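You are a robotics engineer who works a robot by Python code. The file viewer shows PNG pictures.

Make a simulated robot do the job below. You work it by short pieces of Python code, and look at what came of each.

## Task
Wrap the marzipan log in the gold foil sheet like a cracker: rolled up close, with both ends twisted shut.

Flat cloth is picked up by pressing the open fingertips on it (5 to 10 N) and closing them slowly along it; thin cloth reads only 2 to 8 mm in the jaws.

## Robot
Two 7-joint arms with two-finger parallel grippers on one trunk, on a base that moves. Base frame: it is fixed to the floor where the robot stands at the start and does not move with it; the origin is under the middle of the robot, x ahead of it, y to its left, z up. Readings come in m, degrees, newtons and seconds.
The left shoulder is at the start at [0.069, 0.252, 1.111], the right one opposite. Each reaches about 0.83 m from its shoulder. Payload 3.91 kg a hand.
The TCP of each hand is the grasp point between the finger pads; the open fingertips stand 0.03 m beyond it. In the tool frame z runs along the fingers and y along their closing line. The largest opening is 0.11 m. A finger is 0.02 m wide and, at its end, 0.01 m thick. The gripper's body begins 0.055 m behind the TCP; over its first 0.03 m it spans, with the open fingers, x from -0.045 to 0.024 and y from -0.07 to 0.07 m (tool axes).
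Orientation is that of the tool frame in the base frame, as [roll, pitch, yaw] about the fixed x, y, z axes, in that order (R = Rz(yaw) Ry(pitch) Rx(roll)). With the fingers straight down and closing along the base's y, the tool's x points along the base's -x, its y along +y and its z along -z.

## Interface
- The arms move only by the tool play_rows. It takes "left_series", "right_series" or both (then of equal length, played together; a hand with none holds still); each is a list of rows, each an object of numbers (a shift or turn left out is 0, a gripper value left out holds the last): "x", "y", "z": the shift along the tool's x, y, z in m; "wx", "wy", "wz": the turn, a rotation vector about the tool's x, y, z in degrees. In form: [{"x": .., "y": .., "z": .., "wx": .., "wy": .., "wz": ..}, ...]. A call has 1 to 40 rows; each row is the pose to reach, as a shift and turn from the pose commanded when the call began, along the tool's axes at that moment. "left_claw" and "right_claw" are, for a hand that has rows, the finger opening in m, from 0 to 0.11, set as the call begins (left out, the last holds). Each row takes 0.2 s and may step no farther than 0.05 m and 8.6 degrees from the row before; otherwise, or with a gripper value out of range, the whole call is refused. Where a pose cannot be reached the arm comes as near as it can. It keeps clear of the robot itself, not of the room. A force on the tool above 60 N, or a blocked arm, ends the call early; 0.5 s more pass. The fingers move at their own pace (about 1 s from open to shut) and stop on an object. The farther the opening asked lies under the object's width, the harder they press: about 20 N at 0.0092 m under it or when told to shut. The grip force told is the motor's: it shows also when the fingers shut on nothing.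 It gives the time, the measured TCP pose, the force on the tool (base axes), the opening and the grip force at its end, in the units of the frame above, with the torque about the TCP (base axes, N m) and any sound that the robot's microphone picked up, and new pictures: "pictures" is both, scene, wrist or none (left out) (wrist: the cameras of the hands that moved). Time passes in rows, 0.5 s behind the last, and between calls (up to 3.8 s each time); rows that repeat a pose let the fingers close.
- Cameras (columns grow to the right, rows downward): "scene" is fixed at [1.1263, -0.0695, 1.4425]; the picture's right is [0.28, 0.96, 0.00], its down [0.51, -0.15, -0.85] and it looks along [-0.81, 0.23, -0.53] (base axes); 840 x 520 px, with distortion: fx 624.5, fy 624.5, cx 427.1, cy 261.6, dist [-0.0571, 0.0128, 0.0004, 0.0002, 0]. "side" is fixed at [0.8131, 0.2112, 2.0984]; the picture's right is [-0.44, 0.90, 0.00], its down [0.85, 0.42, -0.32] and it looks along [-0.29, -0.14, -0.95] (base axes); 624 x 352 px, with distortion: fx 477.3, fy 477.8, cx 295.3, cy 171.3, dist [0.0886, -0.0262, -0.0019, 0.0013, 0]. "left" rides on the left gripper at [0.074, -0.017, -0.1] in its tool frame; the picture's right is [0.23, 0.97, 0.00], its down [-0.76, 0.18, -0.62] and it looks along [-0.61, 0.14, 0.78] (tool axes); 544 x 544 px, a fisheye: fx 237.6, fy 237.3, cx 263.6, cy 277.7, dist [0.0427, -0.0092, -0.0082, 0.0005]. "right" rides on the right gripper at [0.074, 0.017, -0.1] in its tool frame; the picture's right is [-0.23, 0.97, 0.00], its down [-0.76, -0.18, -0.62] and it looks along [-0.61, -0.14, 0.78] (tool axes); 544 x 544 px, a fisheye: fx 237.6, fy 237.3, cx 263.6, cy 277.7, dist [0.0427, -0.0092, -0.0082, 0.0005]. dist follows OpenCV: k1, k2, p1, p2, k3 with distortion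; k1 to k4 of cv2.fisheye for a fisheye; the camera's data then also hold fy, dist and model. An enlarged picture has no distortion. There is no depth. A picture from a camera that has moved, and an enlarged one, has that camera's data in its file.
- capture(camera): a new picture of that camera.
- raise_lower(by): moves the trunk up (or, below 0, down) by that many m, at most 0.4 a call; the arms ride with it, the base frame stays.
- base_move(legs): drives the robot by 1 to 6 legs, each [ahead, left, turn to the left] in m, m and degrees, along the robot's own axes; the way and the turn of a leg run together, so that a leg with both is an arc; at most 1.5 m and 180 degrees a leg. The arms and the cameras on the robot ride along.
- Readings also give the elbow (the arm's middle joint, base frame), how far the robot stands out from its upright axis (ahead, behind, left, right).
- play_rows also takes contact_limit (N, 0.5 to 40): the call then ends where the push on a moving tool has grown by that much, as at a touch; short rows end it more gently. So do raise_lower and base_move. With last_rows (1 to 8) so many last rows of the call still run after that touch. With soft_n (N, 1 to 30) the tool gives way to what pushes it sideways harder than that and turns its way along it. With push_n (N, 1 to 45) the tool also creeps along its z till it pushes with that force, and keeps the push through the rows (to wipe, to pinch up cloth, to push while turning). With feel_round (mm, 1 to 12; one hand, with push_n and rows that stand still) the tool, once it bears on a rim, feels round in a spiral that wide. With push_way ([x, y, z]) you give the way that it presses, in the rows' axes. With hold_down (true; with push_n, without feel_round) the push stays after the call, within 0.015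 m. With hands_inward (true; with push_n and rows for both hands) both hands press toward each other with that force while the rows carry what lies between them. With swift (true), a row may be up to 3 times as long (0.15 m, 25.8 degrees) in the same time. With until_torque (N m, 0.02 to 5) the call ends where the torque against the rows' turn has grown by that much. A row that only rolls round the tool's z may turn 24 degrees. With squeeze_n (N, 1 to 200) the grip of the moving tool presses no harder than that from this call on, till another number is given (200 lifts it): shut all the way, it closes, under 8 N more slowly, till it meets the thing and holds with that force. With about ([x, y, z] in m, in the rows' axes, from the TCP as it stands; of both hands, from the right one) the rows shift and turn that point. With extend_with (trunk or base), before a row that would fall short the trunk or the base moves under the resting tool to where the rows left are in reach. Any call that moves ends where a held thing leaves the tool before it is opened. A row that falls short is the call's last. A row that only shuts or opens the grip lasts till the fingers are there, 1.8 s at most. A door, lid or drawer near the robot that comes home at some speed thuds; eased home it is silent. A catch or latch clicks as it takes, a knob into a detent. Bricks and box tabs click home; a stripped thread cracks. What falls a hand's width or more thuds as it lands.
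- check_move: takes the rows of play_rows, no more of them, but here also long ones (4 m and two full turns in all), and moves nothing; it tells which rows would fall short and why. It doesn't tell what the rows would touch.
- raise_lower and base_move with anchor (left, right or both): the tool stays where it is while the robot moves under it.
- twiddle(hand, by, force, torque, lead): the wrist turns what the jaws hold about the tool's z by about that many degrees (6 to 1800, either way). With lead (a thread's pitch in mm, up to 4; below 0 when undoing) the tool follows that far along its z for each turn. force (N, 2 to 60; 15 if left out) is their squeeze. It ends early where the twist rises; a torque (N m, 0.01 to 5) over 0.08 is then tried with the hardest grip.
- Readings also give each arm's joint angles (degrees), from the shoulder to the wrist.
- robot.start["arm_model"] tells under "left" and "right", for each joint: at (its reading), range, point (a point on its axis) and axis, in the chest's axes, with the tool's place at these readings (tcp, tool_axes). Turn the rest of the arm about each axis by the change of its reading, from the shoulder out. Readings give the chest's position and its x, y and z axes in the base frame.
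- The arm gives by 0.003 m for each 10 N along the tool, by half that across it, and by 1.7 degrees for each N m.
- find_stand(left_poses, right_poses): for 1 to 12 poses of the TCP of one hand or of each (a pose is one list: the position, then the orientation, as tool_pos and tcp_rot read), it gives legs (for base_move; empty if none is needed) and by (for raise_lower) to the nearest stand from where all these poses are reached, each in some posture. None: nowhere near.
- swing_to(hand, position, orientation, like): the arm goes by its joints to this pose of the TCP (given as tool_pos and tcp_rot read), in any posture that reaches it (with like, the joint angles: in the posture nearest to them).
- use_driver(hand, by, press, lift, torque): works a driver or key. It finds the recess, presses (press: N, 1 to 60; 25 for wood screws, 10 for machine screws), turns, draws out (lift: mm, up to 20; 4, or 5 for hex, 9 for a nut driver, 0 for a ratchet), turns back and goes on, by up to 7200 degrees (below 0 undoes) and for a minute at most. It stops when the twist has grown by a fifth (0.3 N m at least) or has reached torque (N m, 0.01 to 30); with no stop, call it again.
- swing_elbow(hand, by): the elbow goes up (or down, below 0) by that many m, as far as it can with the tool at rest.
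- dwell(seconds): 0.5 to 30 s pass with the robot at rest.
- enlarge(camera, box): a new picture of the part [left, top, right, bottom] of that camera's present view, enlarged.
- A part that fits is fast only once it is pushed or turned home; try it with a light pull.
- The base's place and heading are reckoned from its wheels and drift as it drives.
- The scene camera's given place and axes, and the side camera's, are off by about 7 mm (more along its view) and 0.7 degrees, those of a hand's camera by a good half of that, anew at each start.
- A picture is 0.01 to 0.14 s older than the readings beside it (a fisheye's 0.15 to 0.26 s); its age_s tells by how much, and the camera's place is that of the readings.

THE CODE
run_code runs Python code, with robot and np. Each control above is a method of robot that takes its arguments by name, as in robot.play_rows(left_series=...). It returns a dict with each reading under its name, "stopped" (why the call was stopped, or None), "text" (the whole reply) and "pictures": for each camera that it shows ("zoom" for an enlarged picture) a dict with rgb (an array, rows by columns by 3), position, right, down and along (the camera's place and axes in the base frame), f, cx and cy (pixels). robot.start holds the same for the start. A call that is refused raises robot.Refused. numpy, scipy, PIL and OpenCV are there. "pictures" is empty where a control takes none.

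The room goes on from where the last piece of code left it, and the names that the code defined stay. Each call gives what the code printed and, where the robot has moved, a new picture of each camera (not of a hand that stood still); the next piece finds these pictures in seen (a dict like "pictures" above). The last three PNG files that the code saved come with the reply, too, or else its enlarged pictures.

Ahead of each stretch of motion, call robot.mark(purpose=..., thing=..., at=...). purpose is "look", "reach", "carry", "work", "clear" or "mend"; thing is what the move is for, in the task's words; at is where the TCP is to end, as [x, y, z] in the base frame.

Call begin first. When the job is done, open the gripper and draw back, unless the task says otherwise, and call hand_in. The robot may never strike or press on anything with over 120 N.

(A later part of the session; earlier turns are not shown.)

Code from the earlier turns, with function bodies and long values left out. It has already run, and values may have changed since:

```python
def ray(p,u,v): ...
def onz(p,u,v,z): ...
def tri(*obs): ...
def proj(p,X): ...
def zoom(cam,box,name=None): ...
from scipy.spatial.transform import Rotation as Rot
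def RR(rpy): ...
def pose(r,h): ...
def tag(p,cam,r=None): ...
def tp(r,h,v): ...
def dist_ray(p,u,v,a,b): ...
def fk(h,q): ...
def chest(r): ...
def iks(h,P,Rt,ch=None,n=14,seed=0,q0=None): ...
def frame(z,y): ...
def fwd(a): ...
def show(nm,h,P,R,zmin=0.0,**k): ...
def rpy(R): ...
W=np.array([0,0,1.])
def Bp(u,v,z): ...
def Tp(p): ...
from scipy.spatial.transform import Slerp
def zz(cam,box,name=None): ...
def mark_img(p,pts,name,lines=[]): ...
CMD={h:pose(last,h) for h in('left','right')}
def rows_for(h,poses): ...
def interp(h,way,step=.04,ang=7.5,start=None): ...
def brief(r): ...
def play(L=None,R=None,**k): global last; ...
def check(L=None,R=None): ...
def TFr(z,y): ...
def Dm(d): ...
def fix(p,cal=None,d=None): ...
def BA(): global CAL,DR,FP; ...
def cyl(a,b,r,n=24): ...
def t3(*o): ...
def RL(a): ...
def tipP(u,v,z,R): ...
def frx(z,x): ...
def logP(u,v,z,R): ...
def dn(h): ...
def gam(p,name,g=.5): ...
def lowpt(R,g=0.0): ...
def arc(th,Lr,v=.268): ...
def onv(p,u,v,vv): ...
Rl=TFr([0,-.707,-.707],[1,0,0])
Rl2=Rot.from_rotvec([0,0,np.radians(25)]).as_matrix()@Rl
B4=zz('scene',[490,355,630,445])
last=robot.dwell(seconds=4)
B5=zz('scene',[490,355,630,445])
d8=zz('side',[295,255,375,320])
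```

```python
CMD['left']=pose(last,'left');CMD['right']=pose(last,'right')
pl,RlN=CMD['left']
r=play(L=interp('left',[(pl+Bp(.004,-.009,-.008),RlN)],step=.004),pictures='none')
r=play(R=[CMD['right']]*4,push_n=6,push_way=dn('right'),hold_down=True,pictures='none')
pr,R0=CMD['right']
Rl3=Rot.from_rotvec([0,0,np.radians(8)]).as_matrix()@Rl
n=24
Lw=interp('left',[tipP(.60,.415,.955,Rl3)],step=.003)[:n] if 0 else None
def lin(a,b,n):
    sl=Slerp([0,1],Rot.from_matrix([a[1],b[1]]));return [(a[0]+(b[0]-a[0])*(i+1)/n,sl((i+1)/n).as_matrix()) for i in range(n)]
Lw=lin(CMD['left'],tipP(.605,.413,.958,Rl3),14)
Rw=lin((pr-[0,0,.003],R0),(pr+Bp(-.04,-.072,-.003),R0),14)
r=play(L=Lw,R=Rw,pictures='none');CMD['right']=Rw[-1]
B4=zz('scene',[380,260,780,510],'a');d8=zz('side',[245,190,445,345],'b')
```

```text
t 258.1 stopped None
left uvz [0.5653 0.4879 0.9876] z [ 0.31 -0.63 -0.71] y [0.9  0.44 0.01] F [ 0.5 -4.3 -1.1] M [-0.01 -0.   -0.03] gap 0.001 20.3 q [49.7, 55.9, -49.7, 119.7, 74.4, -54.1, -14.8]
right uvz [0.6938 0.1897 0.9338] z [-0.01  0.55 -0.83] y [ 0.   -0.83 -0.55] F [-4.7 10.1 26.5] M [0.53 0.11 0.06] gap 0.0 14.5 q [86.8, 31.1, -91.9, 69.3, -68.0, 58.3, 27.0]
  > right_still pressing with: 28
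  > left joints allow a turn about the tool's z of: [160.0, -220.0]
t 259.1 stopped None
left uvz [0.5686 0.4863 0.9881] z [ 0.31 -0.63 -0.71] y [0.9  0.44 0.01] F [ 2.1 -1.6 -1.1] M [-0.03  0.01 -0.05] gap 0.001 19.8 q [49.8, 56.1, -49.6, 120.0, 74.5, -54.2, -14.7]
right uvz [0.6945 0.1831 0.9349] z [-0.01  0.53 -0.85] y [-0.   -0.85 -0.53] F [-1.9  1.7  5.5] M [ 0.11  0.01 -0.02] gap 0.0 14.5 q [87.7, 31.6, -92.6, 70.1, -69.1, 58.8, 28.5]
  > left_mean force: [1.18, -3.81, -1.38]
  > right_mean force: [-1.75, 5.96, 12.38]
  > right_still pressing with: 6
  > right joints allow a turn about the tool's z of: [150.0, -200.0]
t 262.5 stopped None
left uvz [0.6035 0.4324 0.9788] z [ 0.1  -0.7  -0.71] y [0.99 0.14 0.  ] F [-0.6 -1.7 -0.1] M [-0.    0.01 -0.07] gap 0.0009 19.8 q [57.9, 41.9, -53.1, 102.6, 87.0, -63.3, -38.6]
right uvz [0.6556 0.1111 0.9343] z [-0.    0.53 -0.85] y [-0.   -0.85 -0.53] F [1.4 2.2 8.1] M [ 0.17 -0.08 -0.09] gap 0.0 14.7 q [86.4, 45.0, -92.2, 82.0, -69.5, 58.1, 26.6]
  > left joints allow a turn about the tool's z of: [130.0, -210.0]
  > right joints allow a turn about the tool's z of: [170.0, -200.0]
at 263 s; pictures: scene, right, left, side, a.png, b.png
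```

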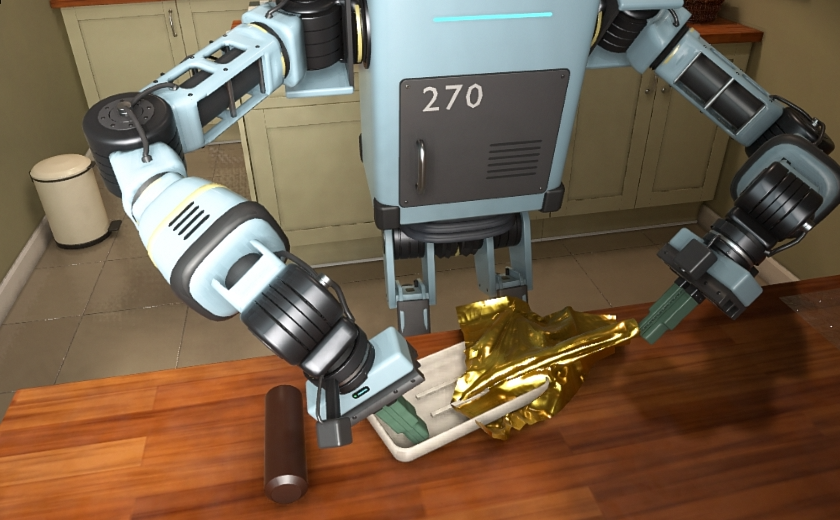

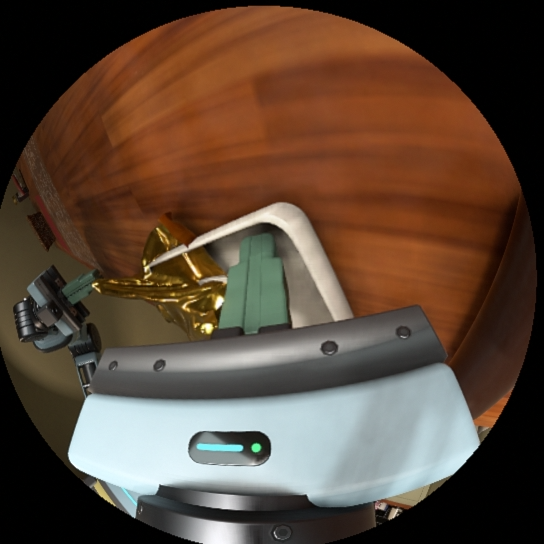

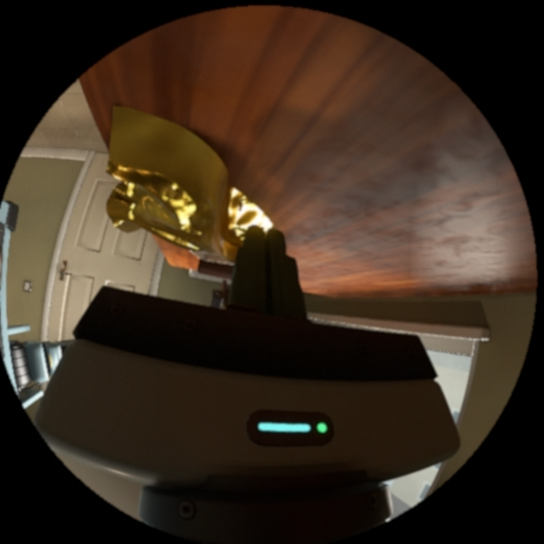

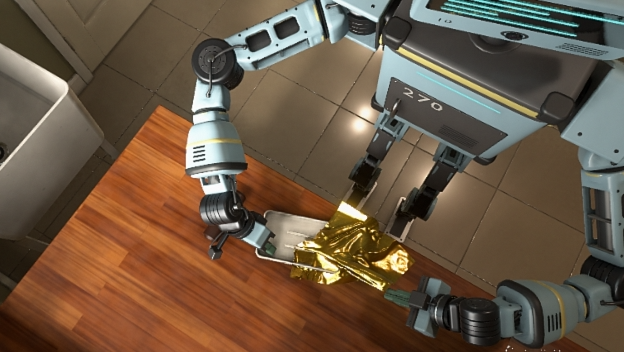

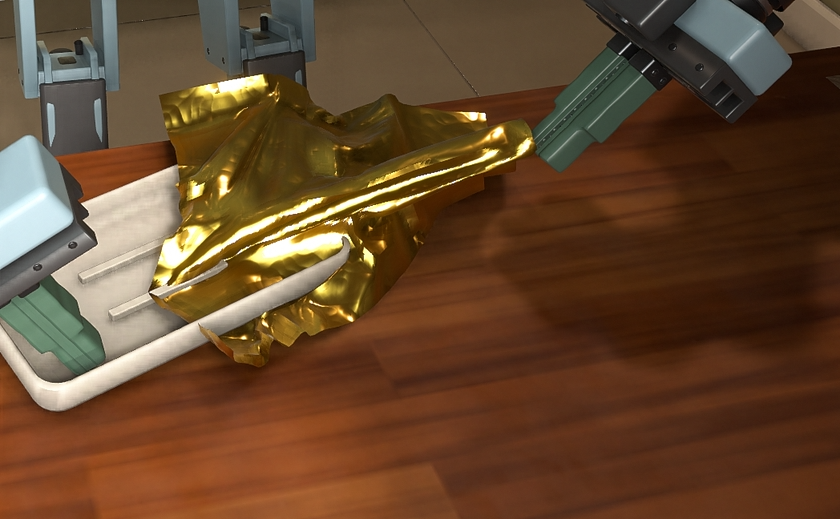

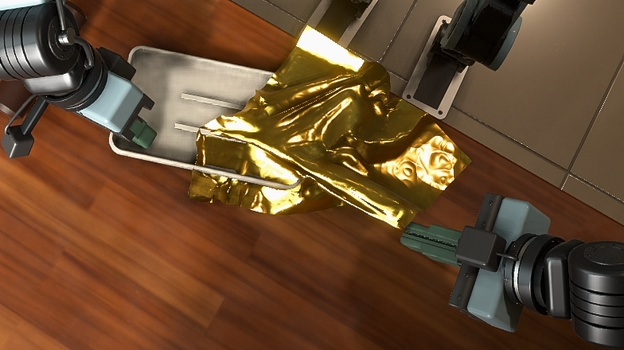

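```python
r=play(L=[CMD['left']]*2,left_claw=.03,pictures='none')
B4=zz('scene',[440,280,620,400],'a');d8=zz('side',[320,190,420,270],'b');l9=zz('left',[80,80,280,280],'c')
```

```text
t 263.5 stopped None
left uvz [0.6034 0.4322 0.9794] z [ 0.1  -0.7  -0.71] y [0.99 0.14 0.  ] F [-0.5  0.4 -0.1] M [-0.03  0.02 -0.02] gap 0.0299 0.1 q [57.8, 42.1, -53.1, 102.7, 87.0, -63.2, -38.7]
right uvz [0.6555 0.111  0.9343] z [-0.    0.53 -0.85] y [-0.   -0.85 -0.53] F [1.8 3.3 9.6] M [ 0.11 -0.08 -0.05] gap 0.0 14.4 q [86.4, 45.0, -92.2, 82.0, -69.6, 58.2, 26.6]
  > left_mean force: [-0.04, -0.58, -0.24]
  > right_mean force: [2.14, 2.55, 9.92]
  > left joints allow a turn about the tool's z of: [130.0, -210.0]
at 264 s; pictures: scene, left, side, a.png, b.png, c.png
```

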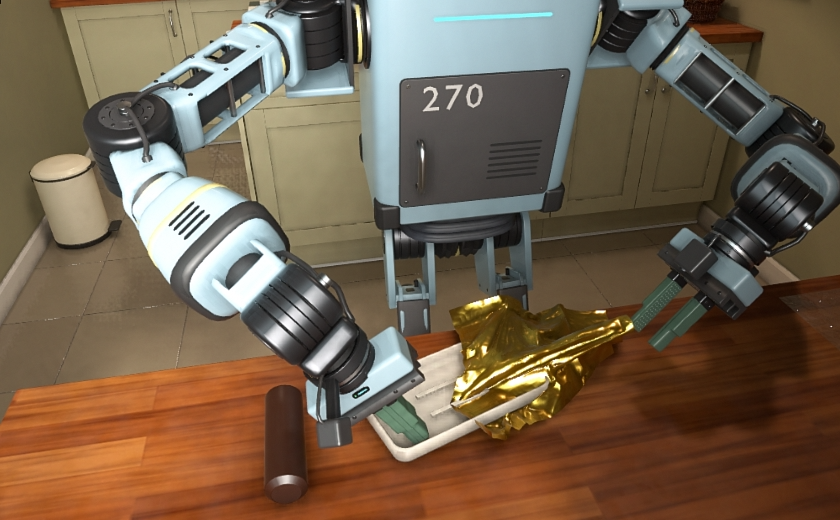

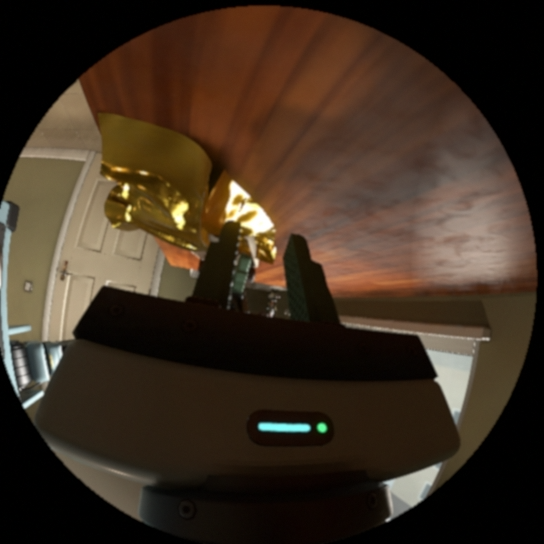

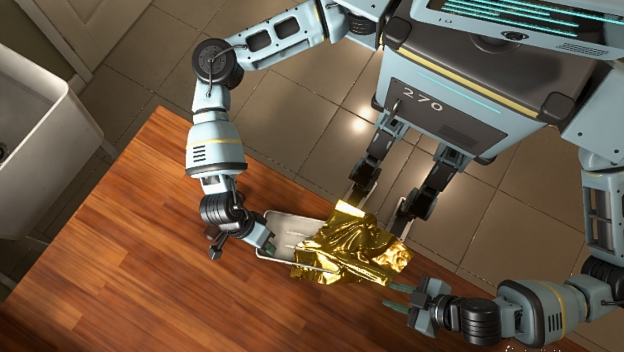

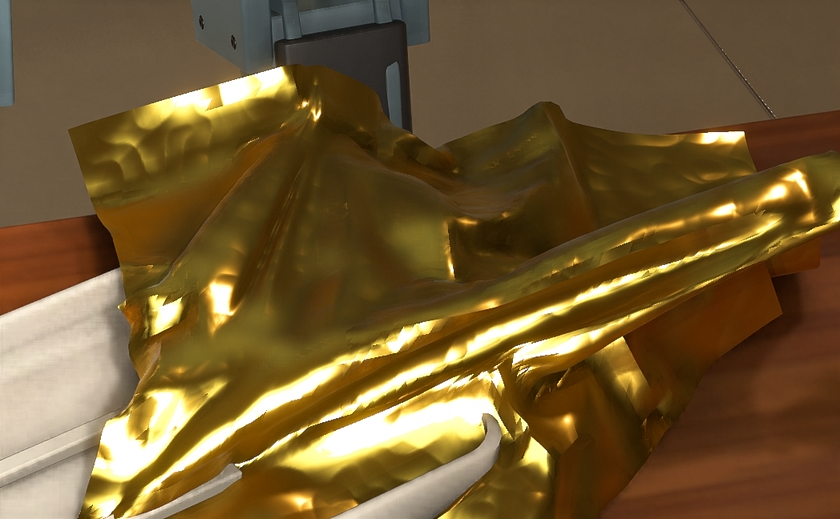

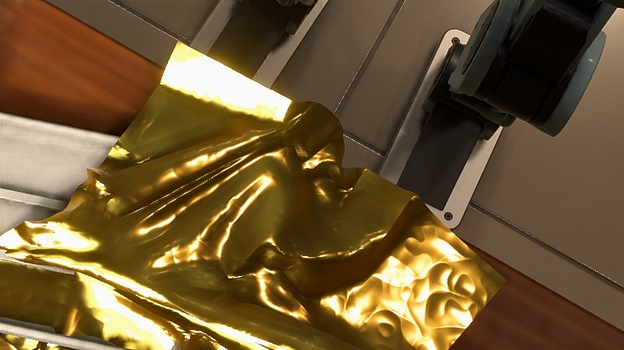

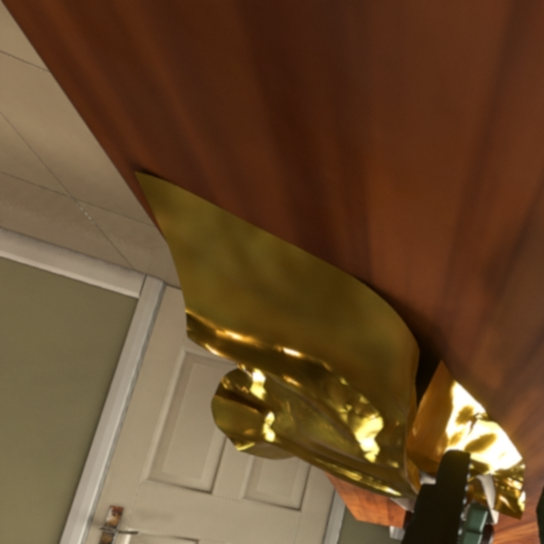

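```python
c1,_=t3((B4,68,130),(d8,178,41));c2,_=t3((B4,283,66),(d8,291,100));print(c1,c2,_)
print('lip base R',t3((B4,84,178),(d8,162,83)),'apex',t3((B4,318,112),(d8,283,120)))
print('crest',t3((B4,548,102),(d8,416,195)),'nl',t3((B4,744,131),(d8,506,281)))
print('rail end',t3((B4,236,467),(d8,75,270)))
ch=chest(last)
def RLy(a,yaw): return Rot.from_rotvec([0,0,np.radians(yaw)]).as_matrix()@RL(a)
for a in(40,55,70):
  for yw in(0,-20):
    P,R=tipP(.475,.245,.945,RLy(a,yw));show(f'{a} {yw}','left',P,R,ch=ch,q0=np.array([80,8,-85,110,20,-95,0.]))
```

```text
[0.4617 0.2059 0.925 ] [0.4628 0.2773 0.9393] [0.0008, 0.0008]
lip base R (array([0.4866, 0.2076, 0.9237]), [0.0026, 0.0026]) apex (array([0.4743, 0.2821, 0.9296]), [0.0028, 0.0028])
crest (array([0.4696, 0.3655, 0.916 ]), [0.0011, 0.0011]) nl (array([0.4832, 0.4315, 0.9029]), [0.0002, 0.0002])
rail end (array([0.603 , 0.2198, 0.9094]), [0.0005, 0.0005])
40 0
    [  89.   -8. -112.  117.   30. -110.   36.] elbow [0.51 0.45 1.16] margin 5
40 -20
    [  46.    9.  -82.  126.  -10. -100.  -26.] elbow [0.4  0.55 0.97] margin 15
55 0
    [  98.   -6. -110.  115.   50.  -95.   36.] elbow [0.53 0.46 1.21] margin 17
55 -20
    [  92.    4. -106.  122.   39.  -89.   14.] elbow [0.53 0.52 1.18] margin 22
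70 0
    [  98.   -1. -103.  111.   63.  -87.   25.] elbow [0.53 0.49 1.21] margin 22
70 -20
    [  97.    4. -103.  115.   60.  -81.    6.] elbow [0.54 0.52 1.21] margin 27
at 264 s; pictures: none, as the robot has not moved
```

```python
Re=RLy(48,-6)
p0,R0=CMD['left']
sl=Slerp([0,1],Rot.from_matrix([R0,Re]))
Lw=interp('left',[(p0-.025*R0[:,2],R0,.025),tipP(.53,.39,1.02,sl(.45).as_matrix())+(.035,),tipP(.45,.29,.985,sl(.9).as_matrix())+(.035,),tipP(.44,.262,.942,Re)+(.02,)])
L2=interp('left',[tipP(.497,.259,.933,Re)],step=.01,start=Lw[-1])
c=check(L=Lw+L2)
robot.mark(purpose='mend',thing='gold foil sheet, caught on the tray rail',at=list(map(float,L2[-1][0])))
if 'every row' in c['text']:
    r=play(L=Lw,left_claw=.04,pictures='none')
    B4=zz('scene',[430,230,630,400],'a');l9=zz('left',[160,130,380,330],'b')
```

```text
every row is in reach
t 266.6 stopped None
left uvz [0.4203 0.2627 0.9649] z [ 0.66 -0.07 -0.74] y [ 0.74 -0.08  0.67] F [ 0.1 -0.1  0.2] M [-0.02 -0.03 -0.03] gap 0.0399 0.0 q [81.8, -1.1, -106.4, 124.8, 27.9, -110.1, 26.5]
right uvz [0.6555 0.1116 0.9354] z [-0.    0.53 -0.85] y [-0.   -0.85 -0.53] F [ 2.   0.7 10.7] M [ 0.1  -0.02 -0.03] gap 0.0 14.8 q [86.2, 44.9, -92.3, 81.8, -69.5, 58.3, 26.4]
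  > left joints allow a turn about the tool's z of: [120.0, -160.0]
at 267 s; pictures: scene, left, side, a.png, b.png
```

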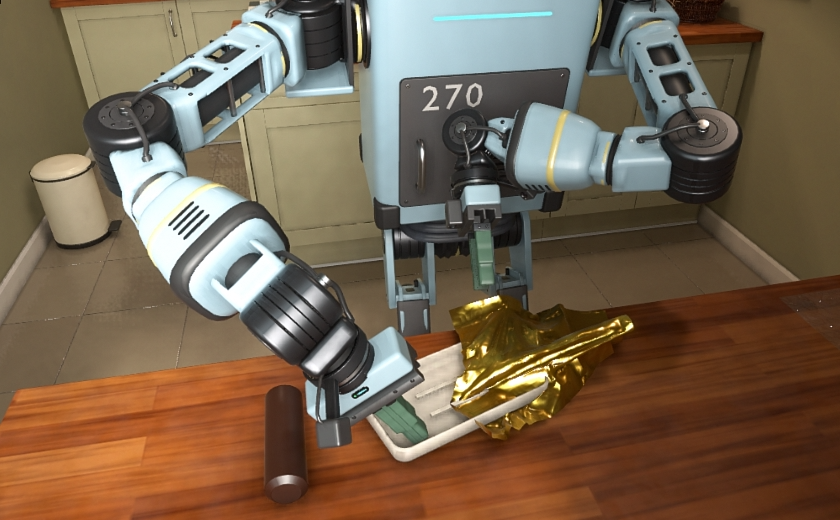

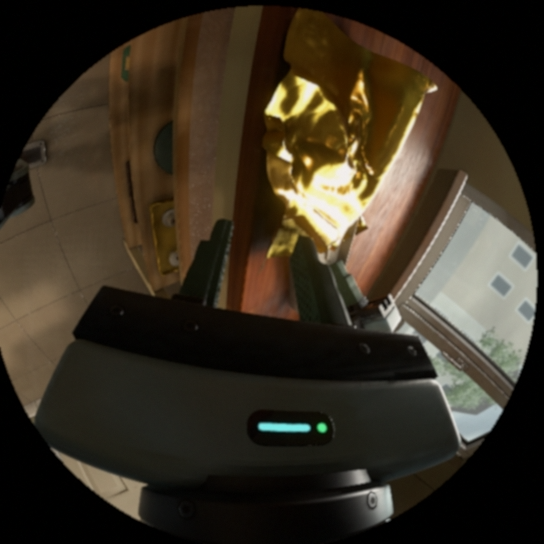

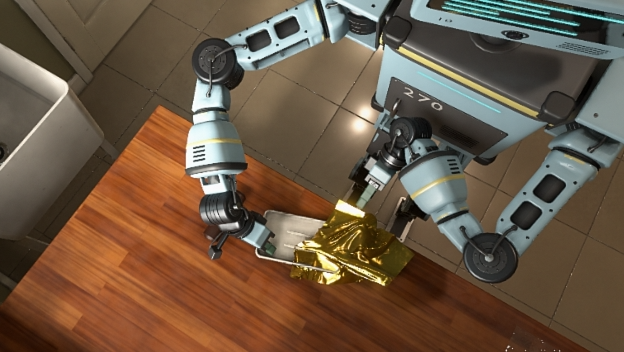

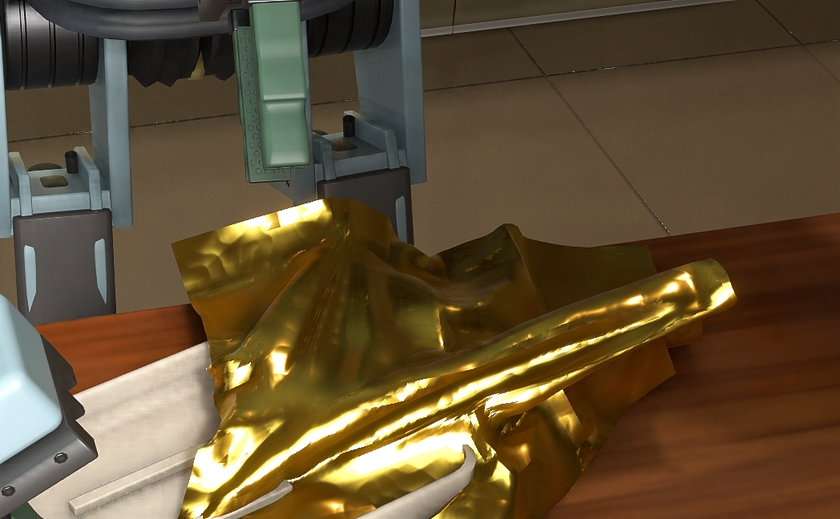

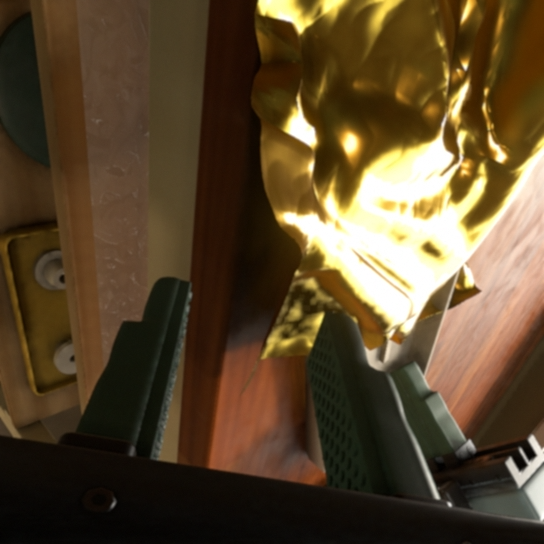

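```python
r=play(L=L2,pictures='none')
r=play(L=[CMD['left']]*2,left_claw=0,pictures='none')
Lw=interp('left',[tipP(.52,.255,.99,RLy(52,-3)),tipP(.575,.248,1.055,RLy(58,4)),tipP(.65,.255,1.06,RLy(62,10)),tipP(.705,.268,1.025,RLy(62,14))],step=.015)
c=check(L=Lw)
r=play(L=Lw,pictures='none')
B4=zz('scene',[380,260,780,510],'a');l9=zz('left',[20,100,300,330],'b');r8=zz('right',[130,160,330,360],'c')
```

```text
t 268.3 stopped None
left uvz [0.4789 0.2605 0.9582] z [ 0.66 -0.08 -0.74] y [ 0.74 -0.08  0.67] F [-0.3  0.2  0.1] M [0.   0.   0.01] gap 0.0401 0.1 q [84.9, 2.9, -105.4, 118.2, 28.6, -100.1, 21.0]
right uvz [0.6555 0.1115 0.9355] z [-0.    0.53 -0.85] y [-0.   -0.85 -0.53] F [ 1.2  1.4 10.1] M [ 0.14 -0.06 -0.01] gap 0.0 14.4 q [86.4, 45.0, -92.2, 81.9, -69.5, 58.3, 26.5]
  > left joints allow a turn about the tool's z of: [130.0, -200.0]
t 269.6 stopped None
left uvz [0.4781 0.2609 0.9573] z [ 0.67 -0.08 -0.74] y [ 0.74 -0.08  0.67] F [1.  0.3 0. ] M [0.   0.   0.01] gap 0.0015 20.3 q [84.8, 3.0, -105.4, 118.2, 28.5, -99.9, 21.0]
right uvz [0.6554 0.1113 0.9355] z [-0.    0.53 -0.85] y [-0.   -0.85 -0.53] F [1.2 1.2 8.9] M [ 0.12 -0.07 -0.01] gap 0.0 14.4 q [86.4, 45.0, -92.2, 81.9, -69.5, 58.4, 26.5]
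  > left_mean force: [0.14, 0.09, -0.05]
  > right_mean force: [0.86, 1.61, 10.29]
  > left joints allow a turn about the tool's z of: [130.0, -200.0]
every row is in reach
t 275.1 stopped None
left uvz [0.6945 0.2608 1.0508] z [ 0.45  0.11 -0.89] y [0.86 0.21 0.46] F [0.6 0.1 0.1] M [ 0.02  0.01 -0.02] gap 0.0015 19.5 q [95.8, -2.1, -85.8, 71.0, 55.3, -90.3, -4.4]
right uvz [0.6555 0.1104 0.9343] z [-0.    0.53 -0.85] y [-0.   -0.85 -0.53] F [ 0.4 -0.6 10.9] M [ 0.05 -0.03 -0.08] gap 0.0 14.4 q [86.5, 45.1, -92.3, 82.1, -69.6, 58.4, 26.6]
  > left joints allow a turn about the tool's z of: [170.0, -200.0]
at 277 s; pictures: scene, left, side, a.png, b.png, c.png
```

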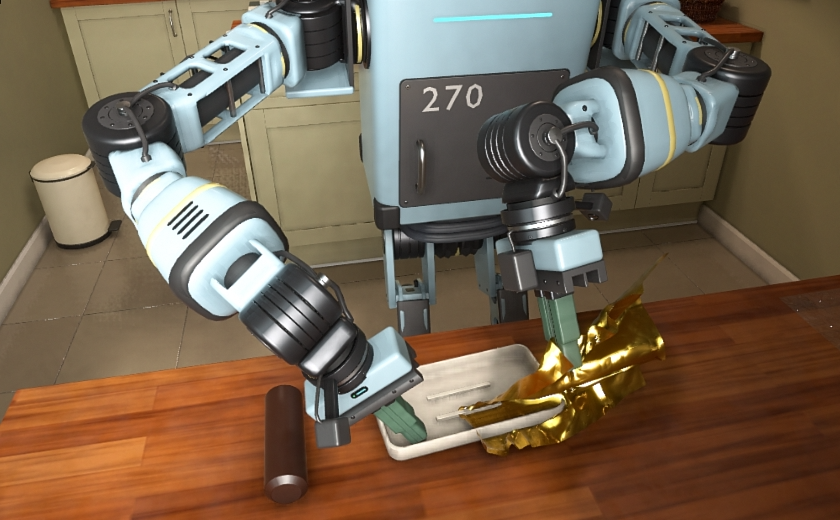

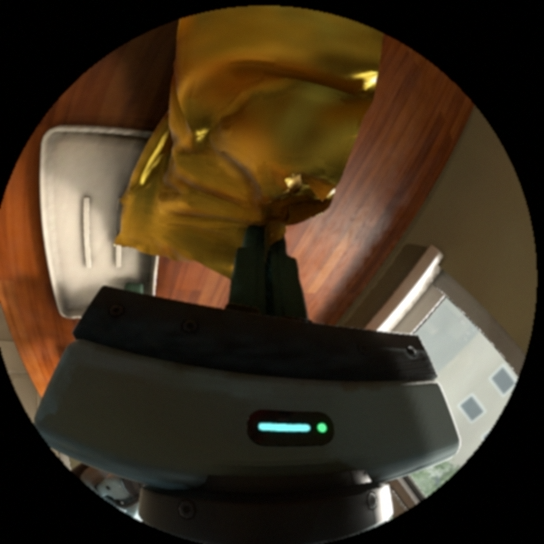

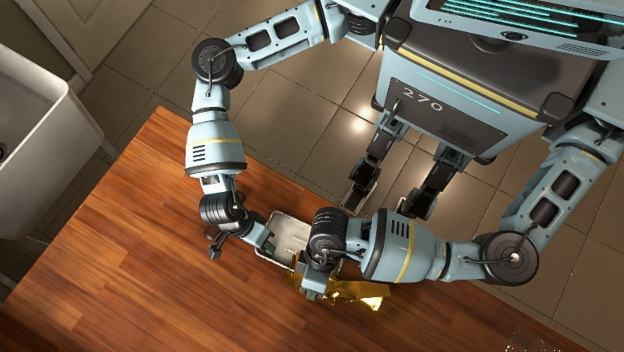

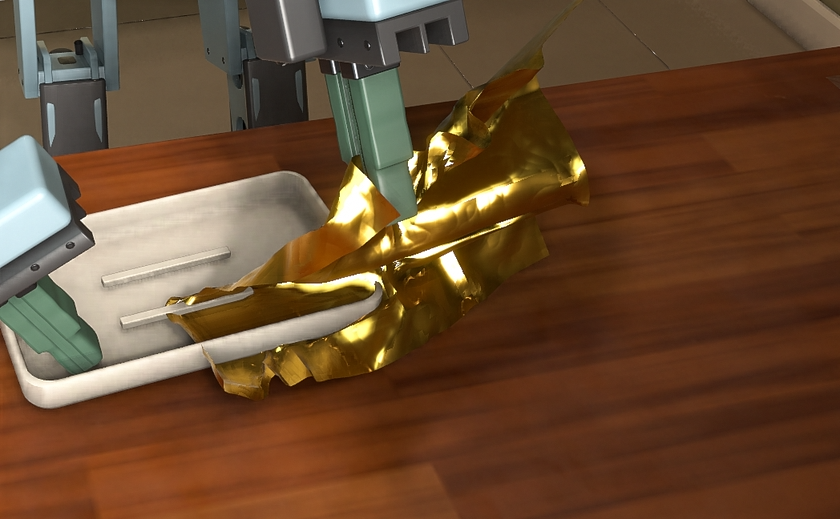

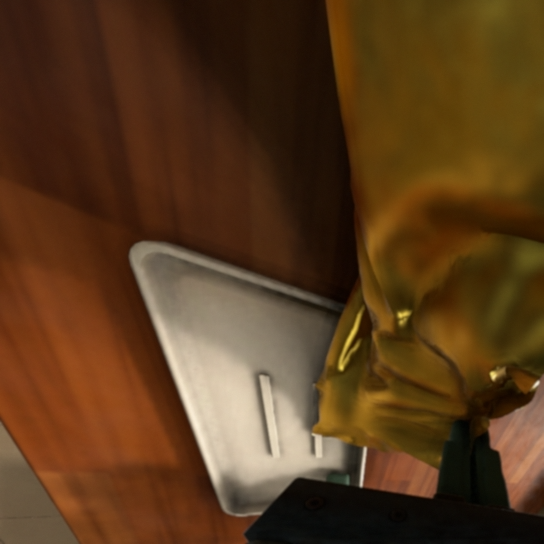

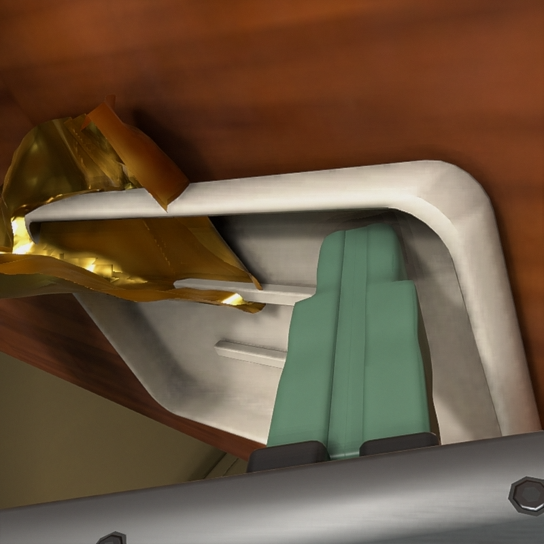

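```python
n1=Tp(onz(fix(B4),103,279,.909));n2=Tp(onz(fix(B4),228,251,.909));f1=Tp(onz(fix(B4),122,321,.909));f2=Tp(onz(fix(B4),252,290,.909));print(n1,n2,f1,f2)
print('right cam',Tp(onz(fix(r8),217,344,.909)),Tp(onz(fix(r8),176,283,.909)))
print('left cam',Tp(onz(fix(l9),264,376,.909)),Tp(onz(fix(l9),275,456,.909)))
vt=(f2-f1);vt/=np.linalg.norm(vt);ut=np.array([vt[1],-vt[0],0]);print(vt)
```

```text
[0.6009 0.1462 0.909 ] [0.5946 0.224  0.909 ] [0.635  0.1496 0.909 ] [0.6282 0.228  0.909 ]
right cam [0.6007 0.2209 0.909 ] [0.6324 0.2262 0.909 ]
left cam [0.596 0.223 0.909] [0.6031 0.1463 0.909 ]
[-0.0862  0.9963  0.    ]
at 277 s; pictures: none, as the robot has not moved
```

```python
Rq5=frx(.6*vt-.8*W,ut)
Pq5=Bp(.613,.217,.904)-lowpt(Rq5)
CMD['right']=pose(last,'right');p0,R0=CMD['right']
Rw=interp('right',[(p0+Bp(0,0,.026),R0,.013),(Pq5+Bp(-.006,-.03,.024),Rq5,.02),(Pq5+[0,0,.012],Rq5,.015)])
r=play(R=Rw,L=interp('left',[tipP(.735,.25,1.022,RLy(62,8))],step=.005),pictures='none')
r=play(R=interp('right',[(Pq5-[0,0,.008],Rq5)],step=.003),contact_limit=5,pictures='none')
print(Tp(last['right_tool_pos']+lowpt(Rq5)))
r8=zz('right',[150,140,350,330],'c')
```

```text
t 284.5 stopped None
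left uvz [0.7224 0.2458 1.0485] z [ 0.46  0.07 -0.88] y [0.88 0.12 0.47] F [-1.  -0.2  0.6] M [ 0.    0.   -0.02] gap 0.0015 20.0 q [95.8, -6.1, -85.4, 60.6, 55.5, -84.3, -14.8]
right uvz [0.6148 0.2069 0.9393] z [-0.06  0.6  -0.8 ] y [ 0.06 -0.8  -0.6 ] F [ 0.5 -0.2  1.2] M [-0.01 -0.01 -0.03] gap 0.0 14.8 q [86.2, 39.8, -93.5, 90.8, -71.2, 52.5, 34.2]
  > left joints allow a turn about the tool's z of: [160.0, -210.0]
  > right joints allow a turn about the tool's z of: [180.0, -210.0]
t 285.6 stopped stopped in row 3 (right hand): the force on the tool changed by as much as was asked; the commanded pose now lies on the row's line, as far along as the tool got
left uvz [0.7222 0.2456 1.0483] z [ 0.46  0.07 -0.88] y [0.88 0.12 0.47] F [ 0.7 -0.1  0.4] M [0.04 0.03 0.01] gap 0.0015 20.3 q [95.8, -6.1, -85.4, 60.6, 55.5, -84.3, -14.8]
right uvz [0.6131 0.2069 0.939 ] z [-0.05  0.6  -0.8 ] y [ 0.07 -0.8  -0.6 ] F [ 0.6 -0.1  1.6] M [-0.02  0.03 -0.01] gap 0.0 14.9 q [86.1, 40.0, -93.7, 91.4, -72.1, 51.9, 34.6]
  > right joints allow a turn about the tool's z of: [180.0, -210.0]
  > stopped in row 3 (right hand): the force on the tool changed by as much as was asked; the commanded pose now lies on the row's line, as far along as the tool got
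[0.6122 0.2169 0.909 ]
at 286 s; pictures: scene, right, left, side, c.png
```

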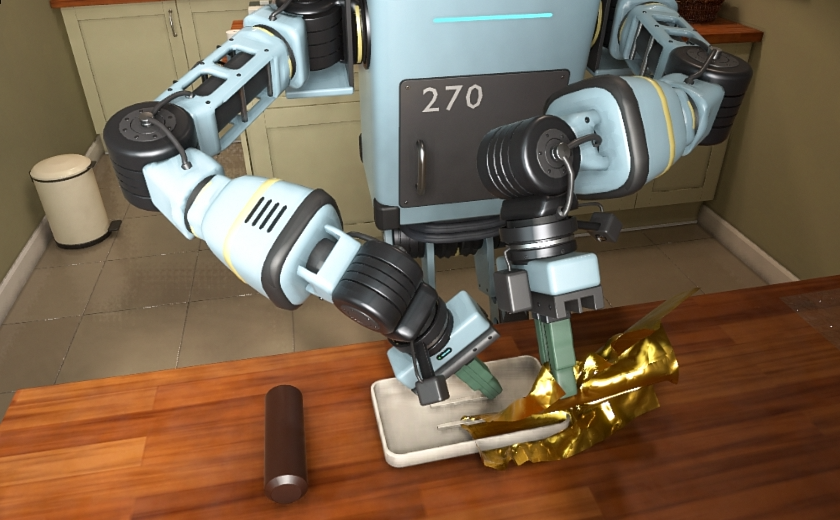

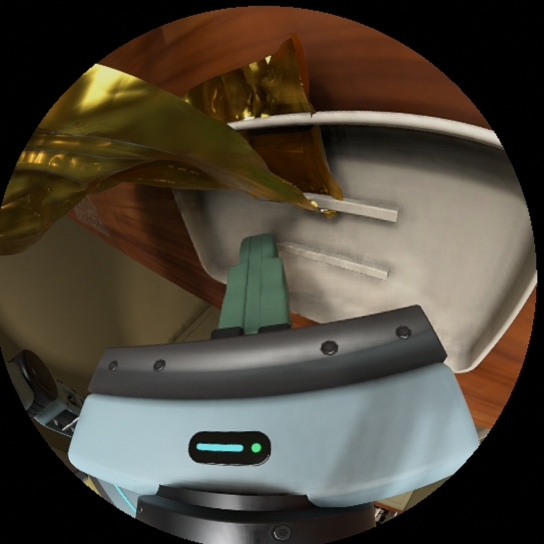

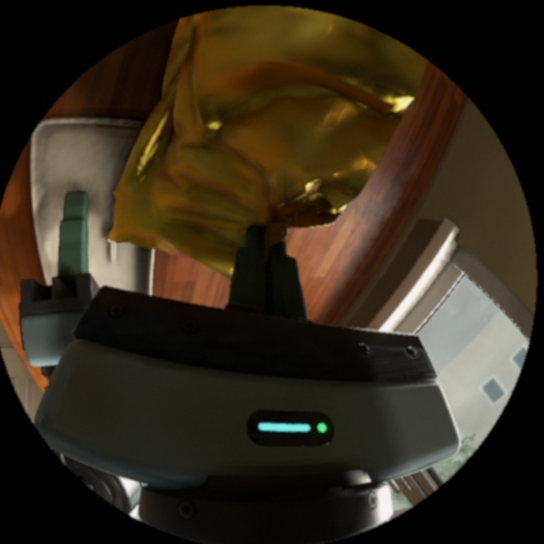

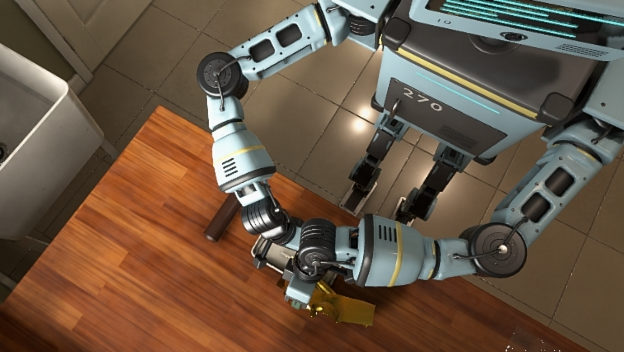

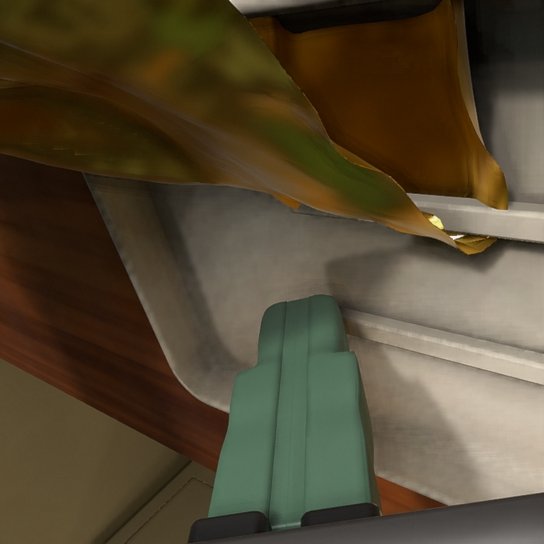

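```python
print(Tp(onz(fix(r8),350,312,.909)),Tp(onz(fix(r8),543,357,.909)),Tp(onz(fix(r8),420,203,.909)),Tp(onz(fix(r8),543,212,.909)),Tp(onz(fix(r8),295,207,.906)))
```

```text
[0.618  0.2151 0.909 ] [0.6197 0.165  0.909 ] [0.6504 0.1933 0.909 ] [0.6516 0.1687 0.909 ] [0.6437 0.2301 0.906 ]
at 286 s; pictures: none, as the robot has not moved
```

```python
CMD['right']=pose(last,'right');p0,R0=CMD['right']
Pq5=Bp(.633,.215,.904)-lowpt(Rq5)
r=play(R=interp('right',[(p0+[0,0,.006],Rq5,.006),(Pq5+[0,0,.011],Rq5,.008)]),L=interp('left',[tipP(.735,.25,1.014,RLy(62,8))],step=.005),pictures='none')
r=play(R=interp('right',[(Pq5-[0,0,.008],Rq5)],step=.003),contact_limit=5,pictures='none')
tipz=Tp(last['right_tool_pos']+lowpt(Rq5));print(tipz)
if tipz[2]<.9065:
    r=play(R=[CMD['right']]*5,push_n=40,push_way=dn('right'),hold_down=True,pictures='none')
    r=play(L=interp('left',[tipP(.80,.256,1.062,RLy(58,8))],step=.004),contact_limit=34,pictures='none')
r8=zz('right',[110,70,370,330],'c');l9=zz('left',[20,100,300,330],'b')
```

```text
t 286.8 stopped None
left uvz [0.7222 0.2454 1.0414] z [ 0.46  0.07 -0.88] y [0.88 0.12 0.47] F [1.1 0.4 0.3] M [ 0.04 -0.02  0.  ] gap 0.0015 20.2 q [95.1, -6.1, -85.7, 60.4, 55.0, -83.7, -14.6]
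right uvz [0.6348 0.2049 0.9443] z [-0.06  0.6  -0.8 ] y [ 0.07 -0.8  -0.6 ] F [-0.1 -0.4  0.2] M [ 0.01  0.03 -0.02] gap 0.0 15.2 q [86.4, 37.9, -92.2, 86.2, -69.9, 54.5, 31.5]
  > left joints allow a turn about the tool's z of: [160.0, -210.0]
  > right joints allow a turn about the tool's z of: [180.0, -200.0]
t 288.5 stopped stopped in row 6 (right hand): the force on the tool changed by as much as was asked; the commanded pose now lies on the row's line, as far along as the tool got
left uvz [0.7221 0.2453 1.0414] z [ 0.46  0.07 -0.88] y [0.88 0.12 0.47] F [ 0.   0.7 -0.2] M [ 0.   -0.04  0.  ] gap 0.0015 19.7 q [95.1, -6.1, -85.7, 60.4, 55.0, -83.7, -14.6]
right uvz [0.6341 0.2063 0.9345] z [-0.06  0.6  -0.8 ] y [ 0.07 -0.8  -0.6 ] F [ 0.7 -0.2  0.1] M [ 0.   -0.03  0.01] gap 0.0 14.5 q [85.4, 37.6, -92.3, 85.4, -70.2, 53.9, 30.7]
  > right joints allow a turn about the tool's z of: [180.0, -200.0]
  > stopped in row 6 (right hand): the force on the tool changed by as much as was asked; the commanded pose now lies on the row's line, as far along as the tool got
[0.6333 0.2162 0.9045]
t 289.8 stopped None
left uvz [0.7192 0.2457 1.0409] z [ 0.46  0.06 -0.89] y [0.88 0.12 0.46] F [-0.1  0.3  0. ] M [ 0.04 -0.01  0.03] gap 0.0015 20.3 q [94.7, -6.2, -85.8, 60.1, 55.0, -83.4, -14.7]
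right uvz [0.6344 0.2041 0.9326] z [-0.04  0.62 -0.78] y [ 0.08 -0.78 -0.62] F [-5.3 -4.4 41.3] M [ 0.35  0.31 -0.03] gap 0.0 15.0 q [83.9, 37.7, -91.2, 84.5, -69.2, 53.0, 28.2]
  > left_mean force: [-0.04, 0.08, -0.02]
  > right_mean force: [-3.47, -2.67, 24.66]
  > right_still pressing with: 40
  > right joints allow a turn about the tool's z of: [180.0, -200.0]
t 293.7 stopped stopped in row 16 (left hand): the force on the tool changed by as much as was asked; the commanded pose now lies on the row's line, as far along as the tool got
left uvz [0.7534 0.2452 1.0573] z [ 0.44  0.06 -0.89] y [0.89 0.1  0.45] F [-7.5 -1.3 -8.9] M [ 0.02  0.34 -0.04] gap 0.0016 20.3 q [96.6, -11.5, -83.2, 45.7, 56.9, -81.2, -25.3]
right uvz [0.6436 0.2062 0.9325] z [-0.02  0.63 -0.78] y [ 0.07 -0.78 -0.62] F [12.8  1.2 41.8] M [ 0.52 -0.1  -0.31] gap 0.0 14.5 q [83.8, 37.3, -91.0, 83.5, -69.5, 52.0, 28.2]
  > right_still pressing with: 40
  > left joints allow a turn about the tool's z of: [150.0, -210.0]
  > stopped in row 16 (left hand): the force on the tool changed by as much as was asked; the commanded pose now lies on the row's line, as far along as the tool got
at 294 s; pictures: scene, right, left, side, c.png, b.png
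```

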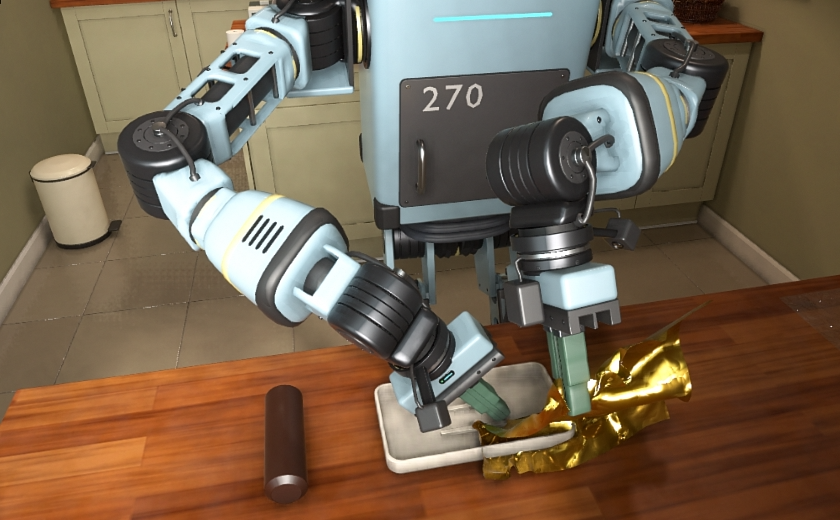

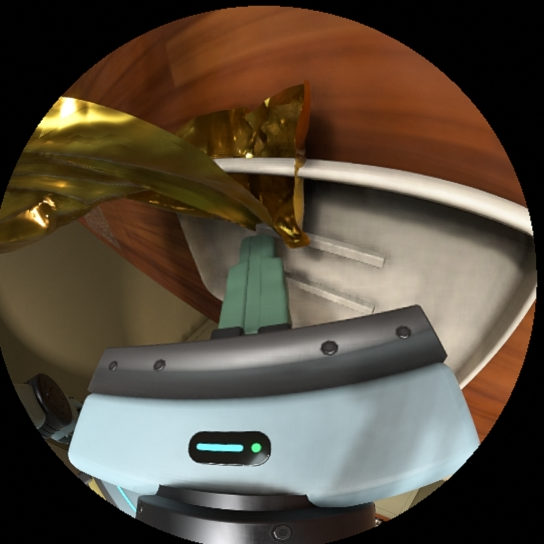

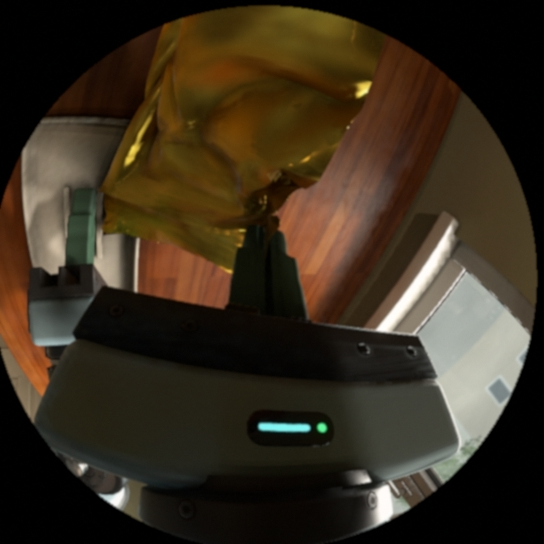

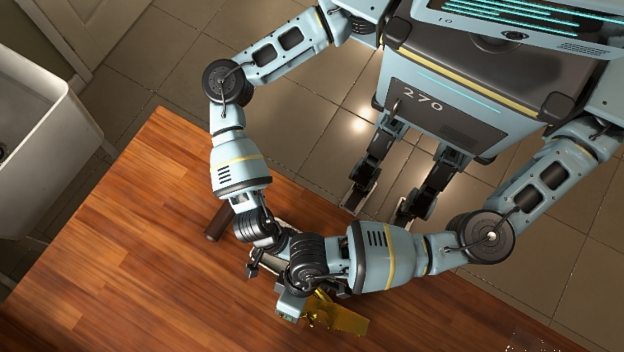

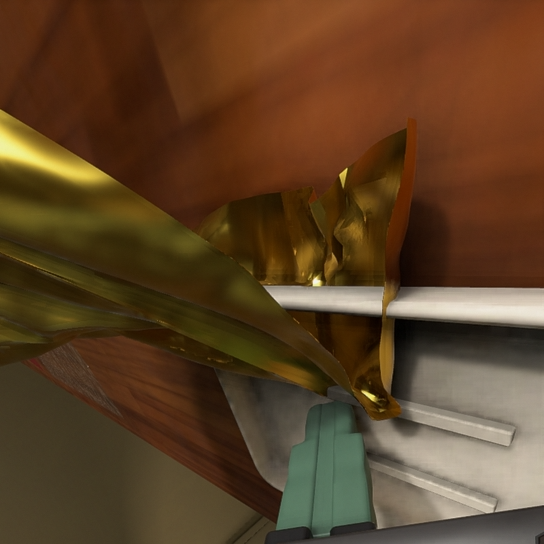

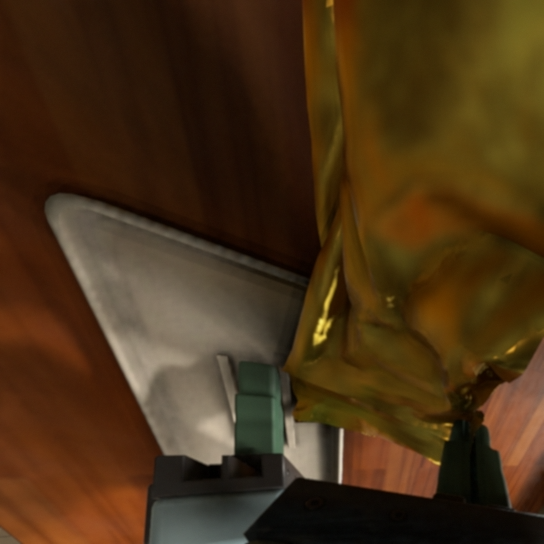

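```python
CMD['left']=pose(last,'left')
r=play(L=interp('left',[tipP(.745,.248,1.028,RLy(62,6)),tipP(.70,.245,1.058,RLy(66,4))],step=.008),pictures='none')
print(Tp(onz(fix(r8),513,431,.909)),Tp(onz(fix(r8),420,405,.909)),Tp(onz(fix(r8),495,503,.909)),'col1',Tp(onz(fix(r8),390,405,.91)),'rim',Tp(onz(fix(r8),530,295,.92)))
r8=zz('right',[190,140,400,330],'c')
```

```text
t 296.4 stopped None
left uvz [0.69   0.2456 1.0899] z [ 0.42  0.03 -0.9 ] y [0.9  0.07 0.43] F [-0.4 -0.  -3. ] M [-0.    0.03 -0.01] gap 0.0015 20.3 q [98.1, -3.1, -81.7, 69.4, 59.4, -90.3, -15.1]
right uvz [0.6438 0.207  0.9323] z [-0.02  0.62 -0.78] y [ 0.07 -0.78 -0.62] F [11.1  0.5 39.9] M [ 0.46 -0.04 -0.22] gap 0.0 14.2 q [83.9, 37.3, -91.0, 83.6, -69.5, 52.3, 28.3]
  > right_still pressing with: 40
  > left joints allow a turn about the tool's z of: [160.0, -210.0]
[0.6619 0.1505 0.909 ] [0.6633 0.1816 0.909 ] [0.6288 0.1507 0.909 ] col1 [0.6609 0.1936 0.91  ] rim [0.7033 0.1515 0.92  ]
at 297 s; pictures: scene, left, side, c.png
```

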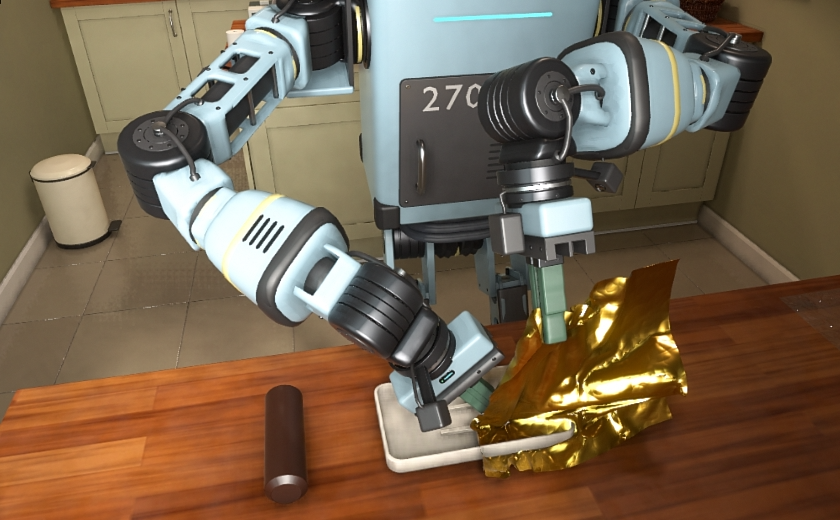

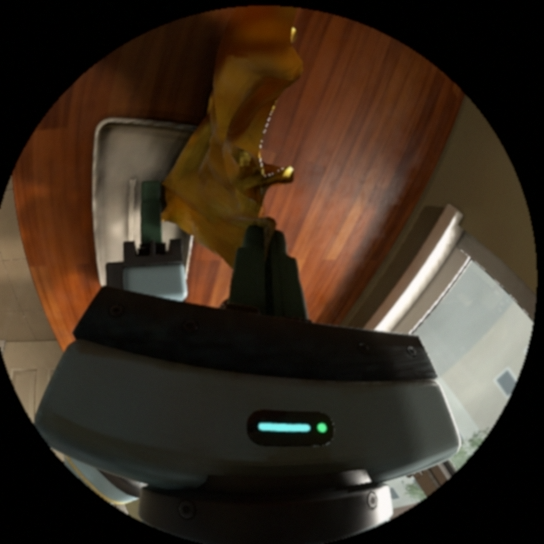

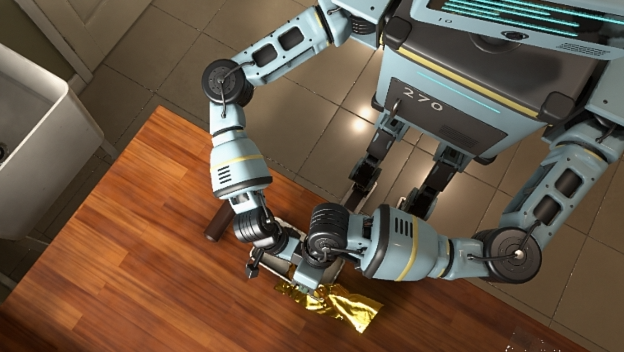

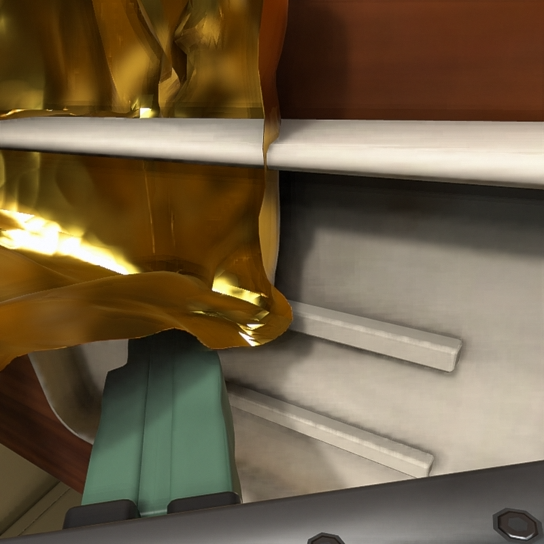

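```python
a=zz('scene',[330,230,570,380],'a.png')
b=zz('side',[200,60,380,200],'b.png')
```

```text
at 297 s; pictures: a.png.png, b.png.png
```

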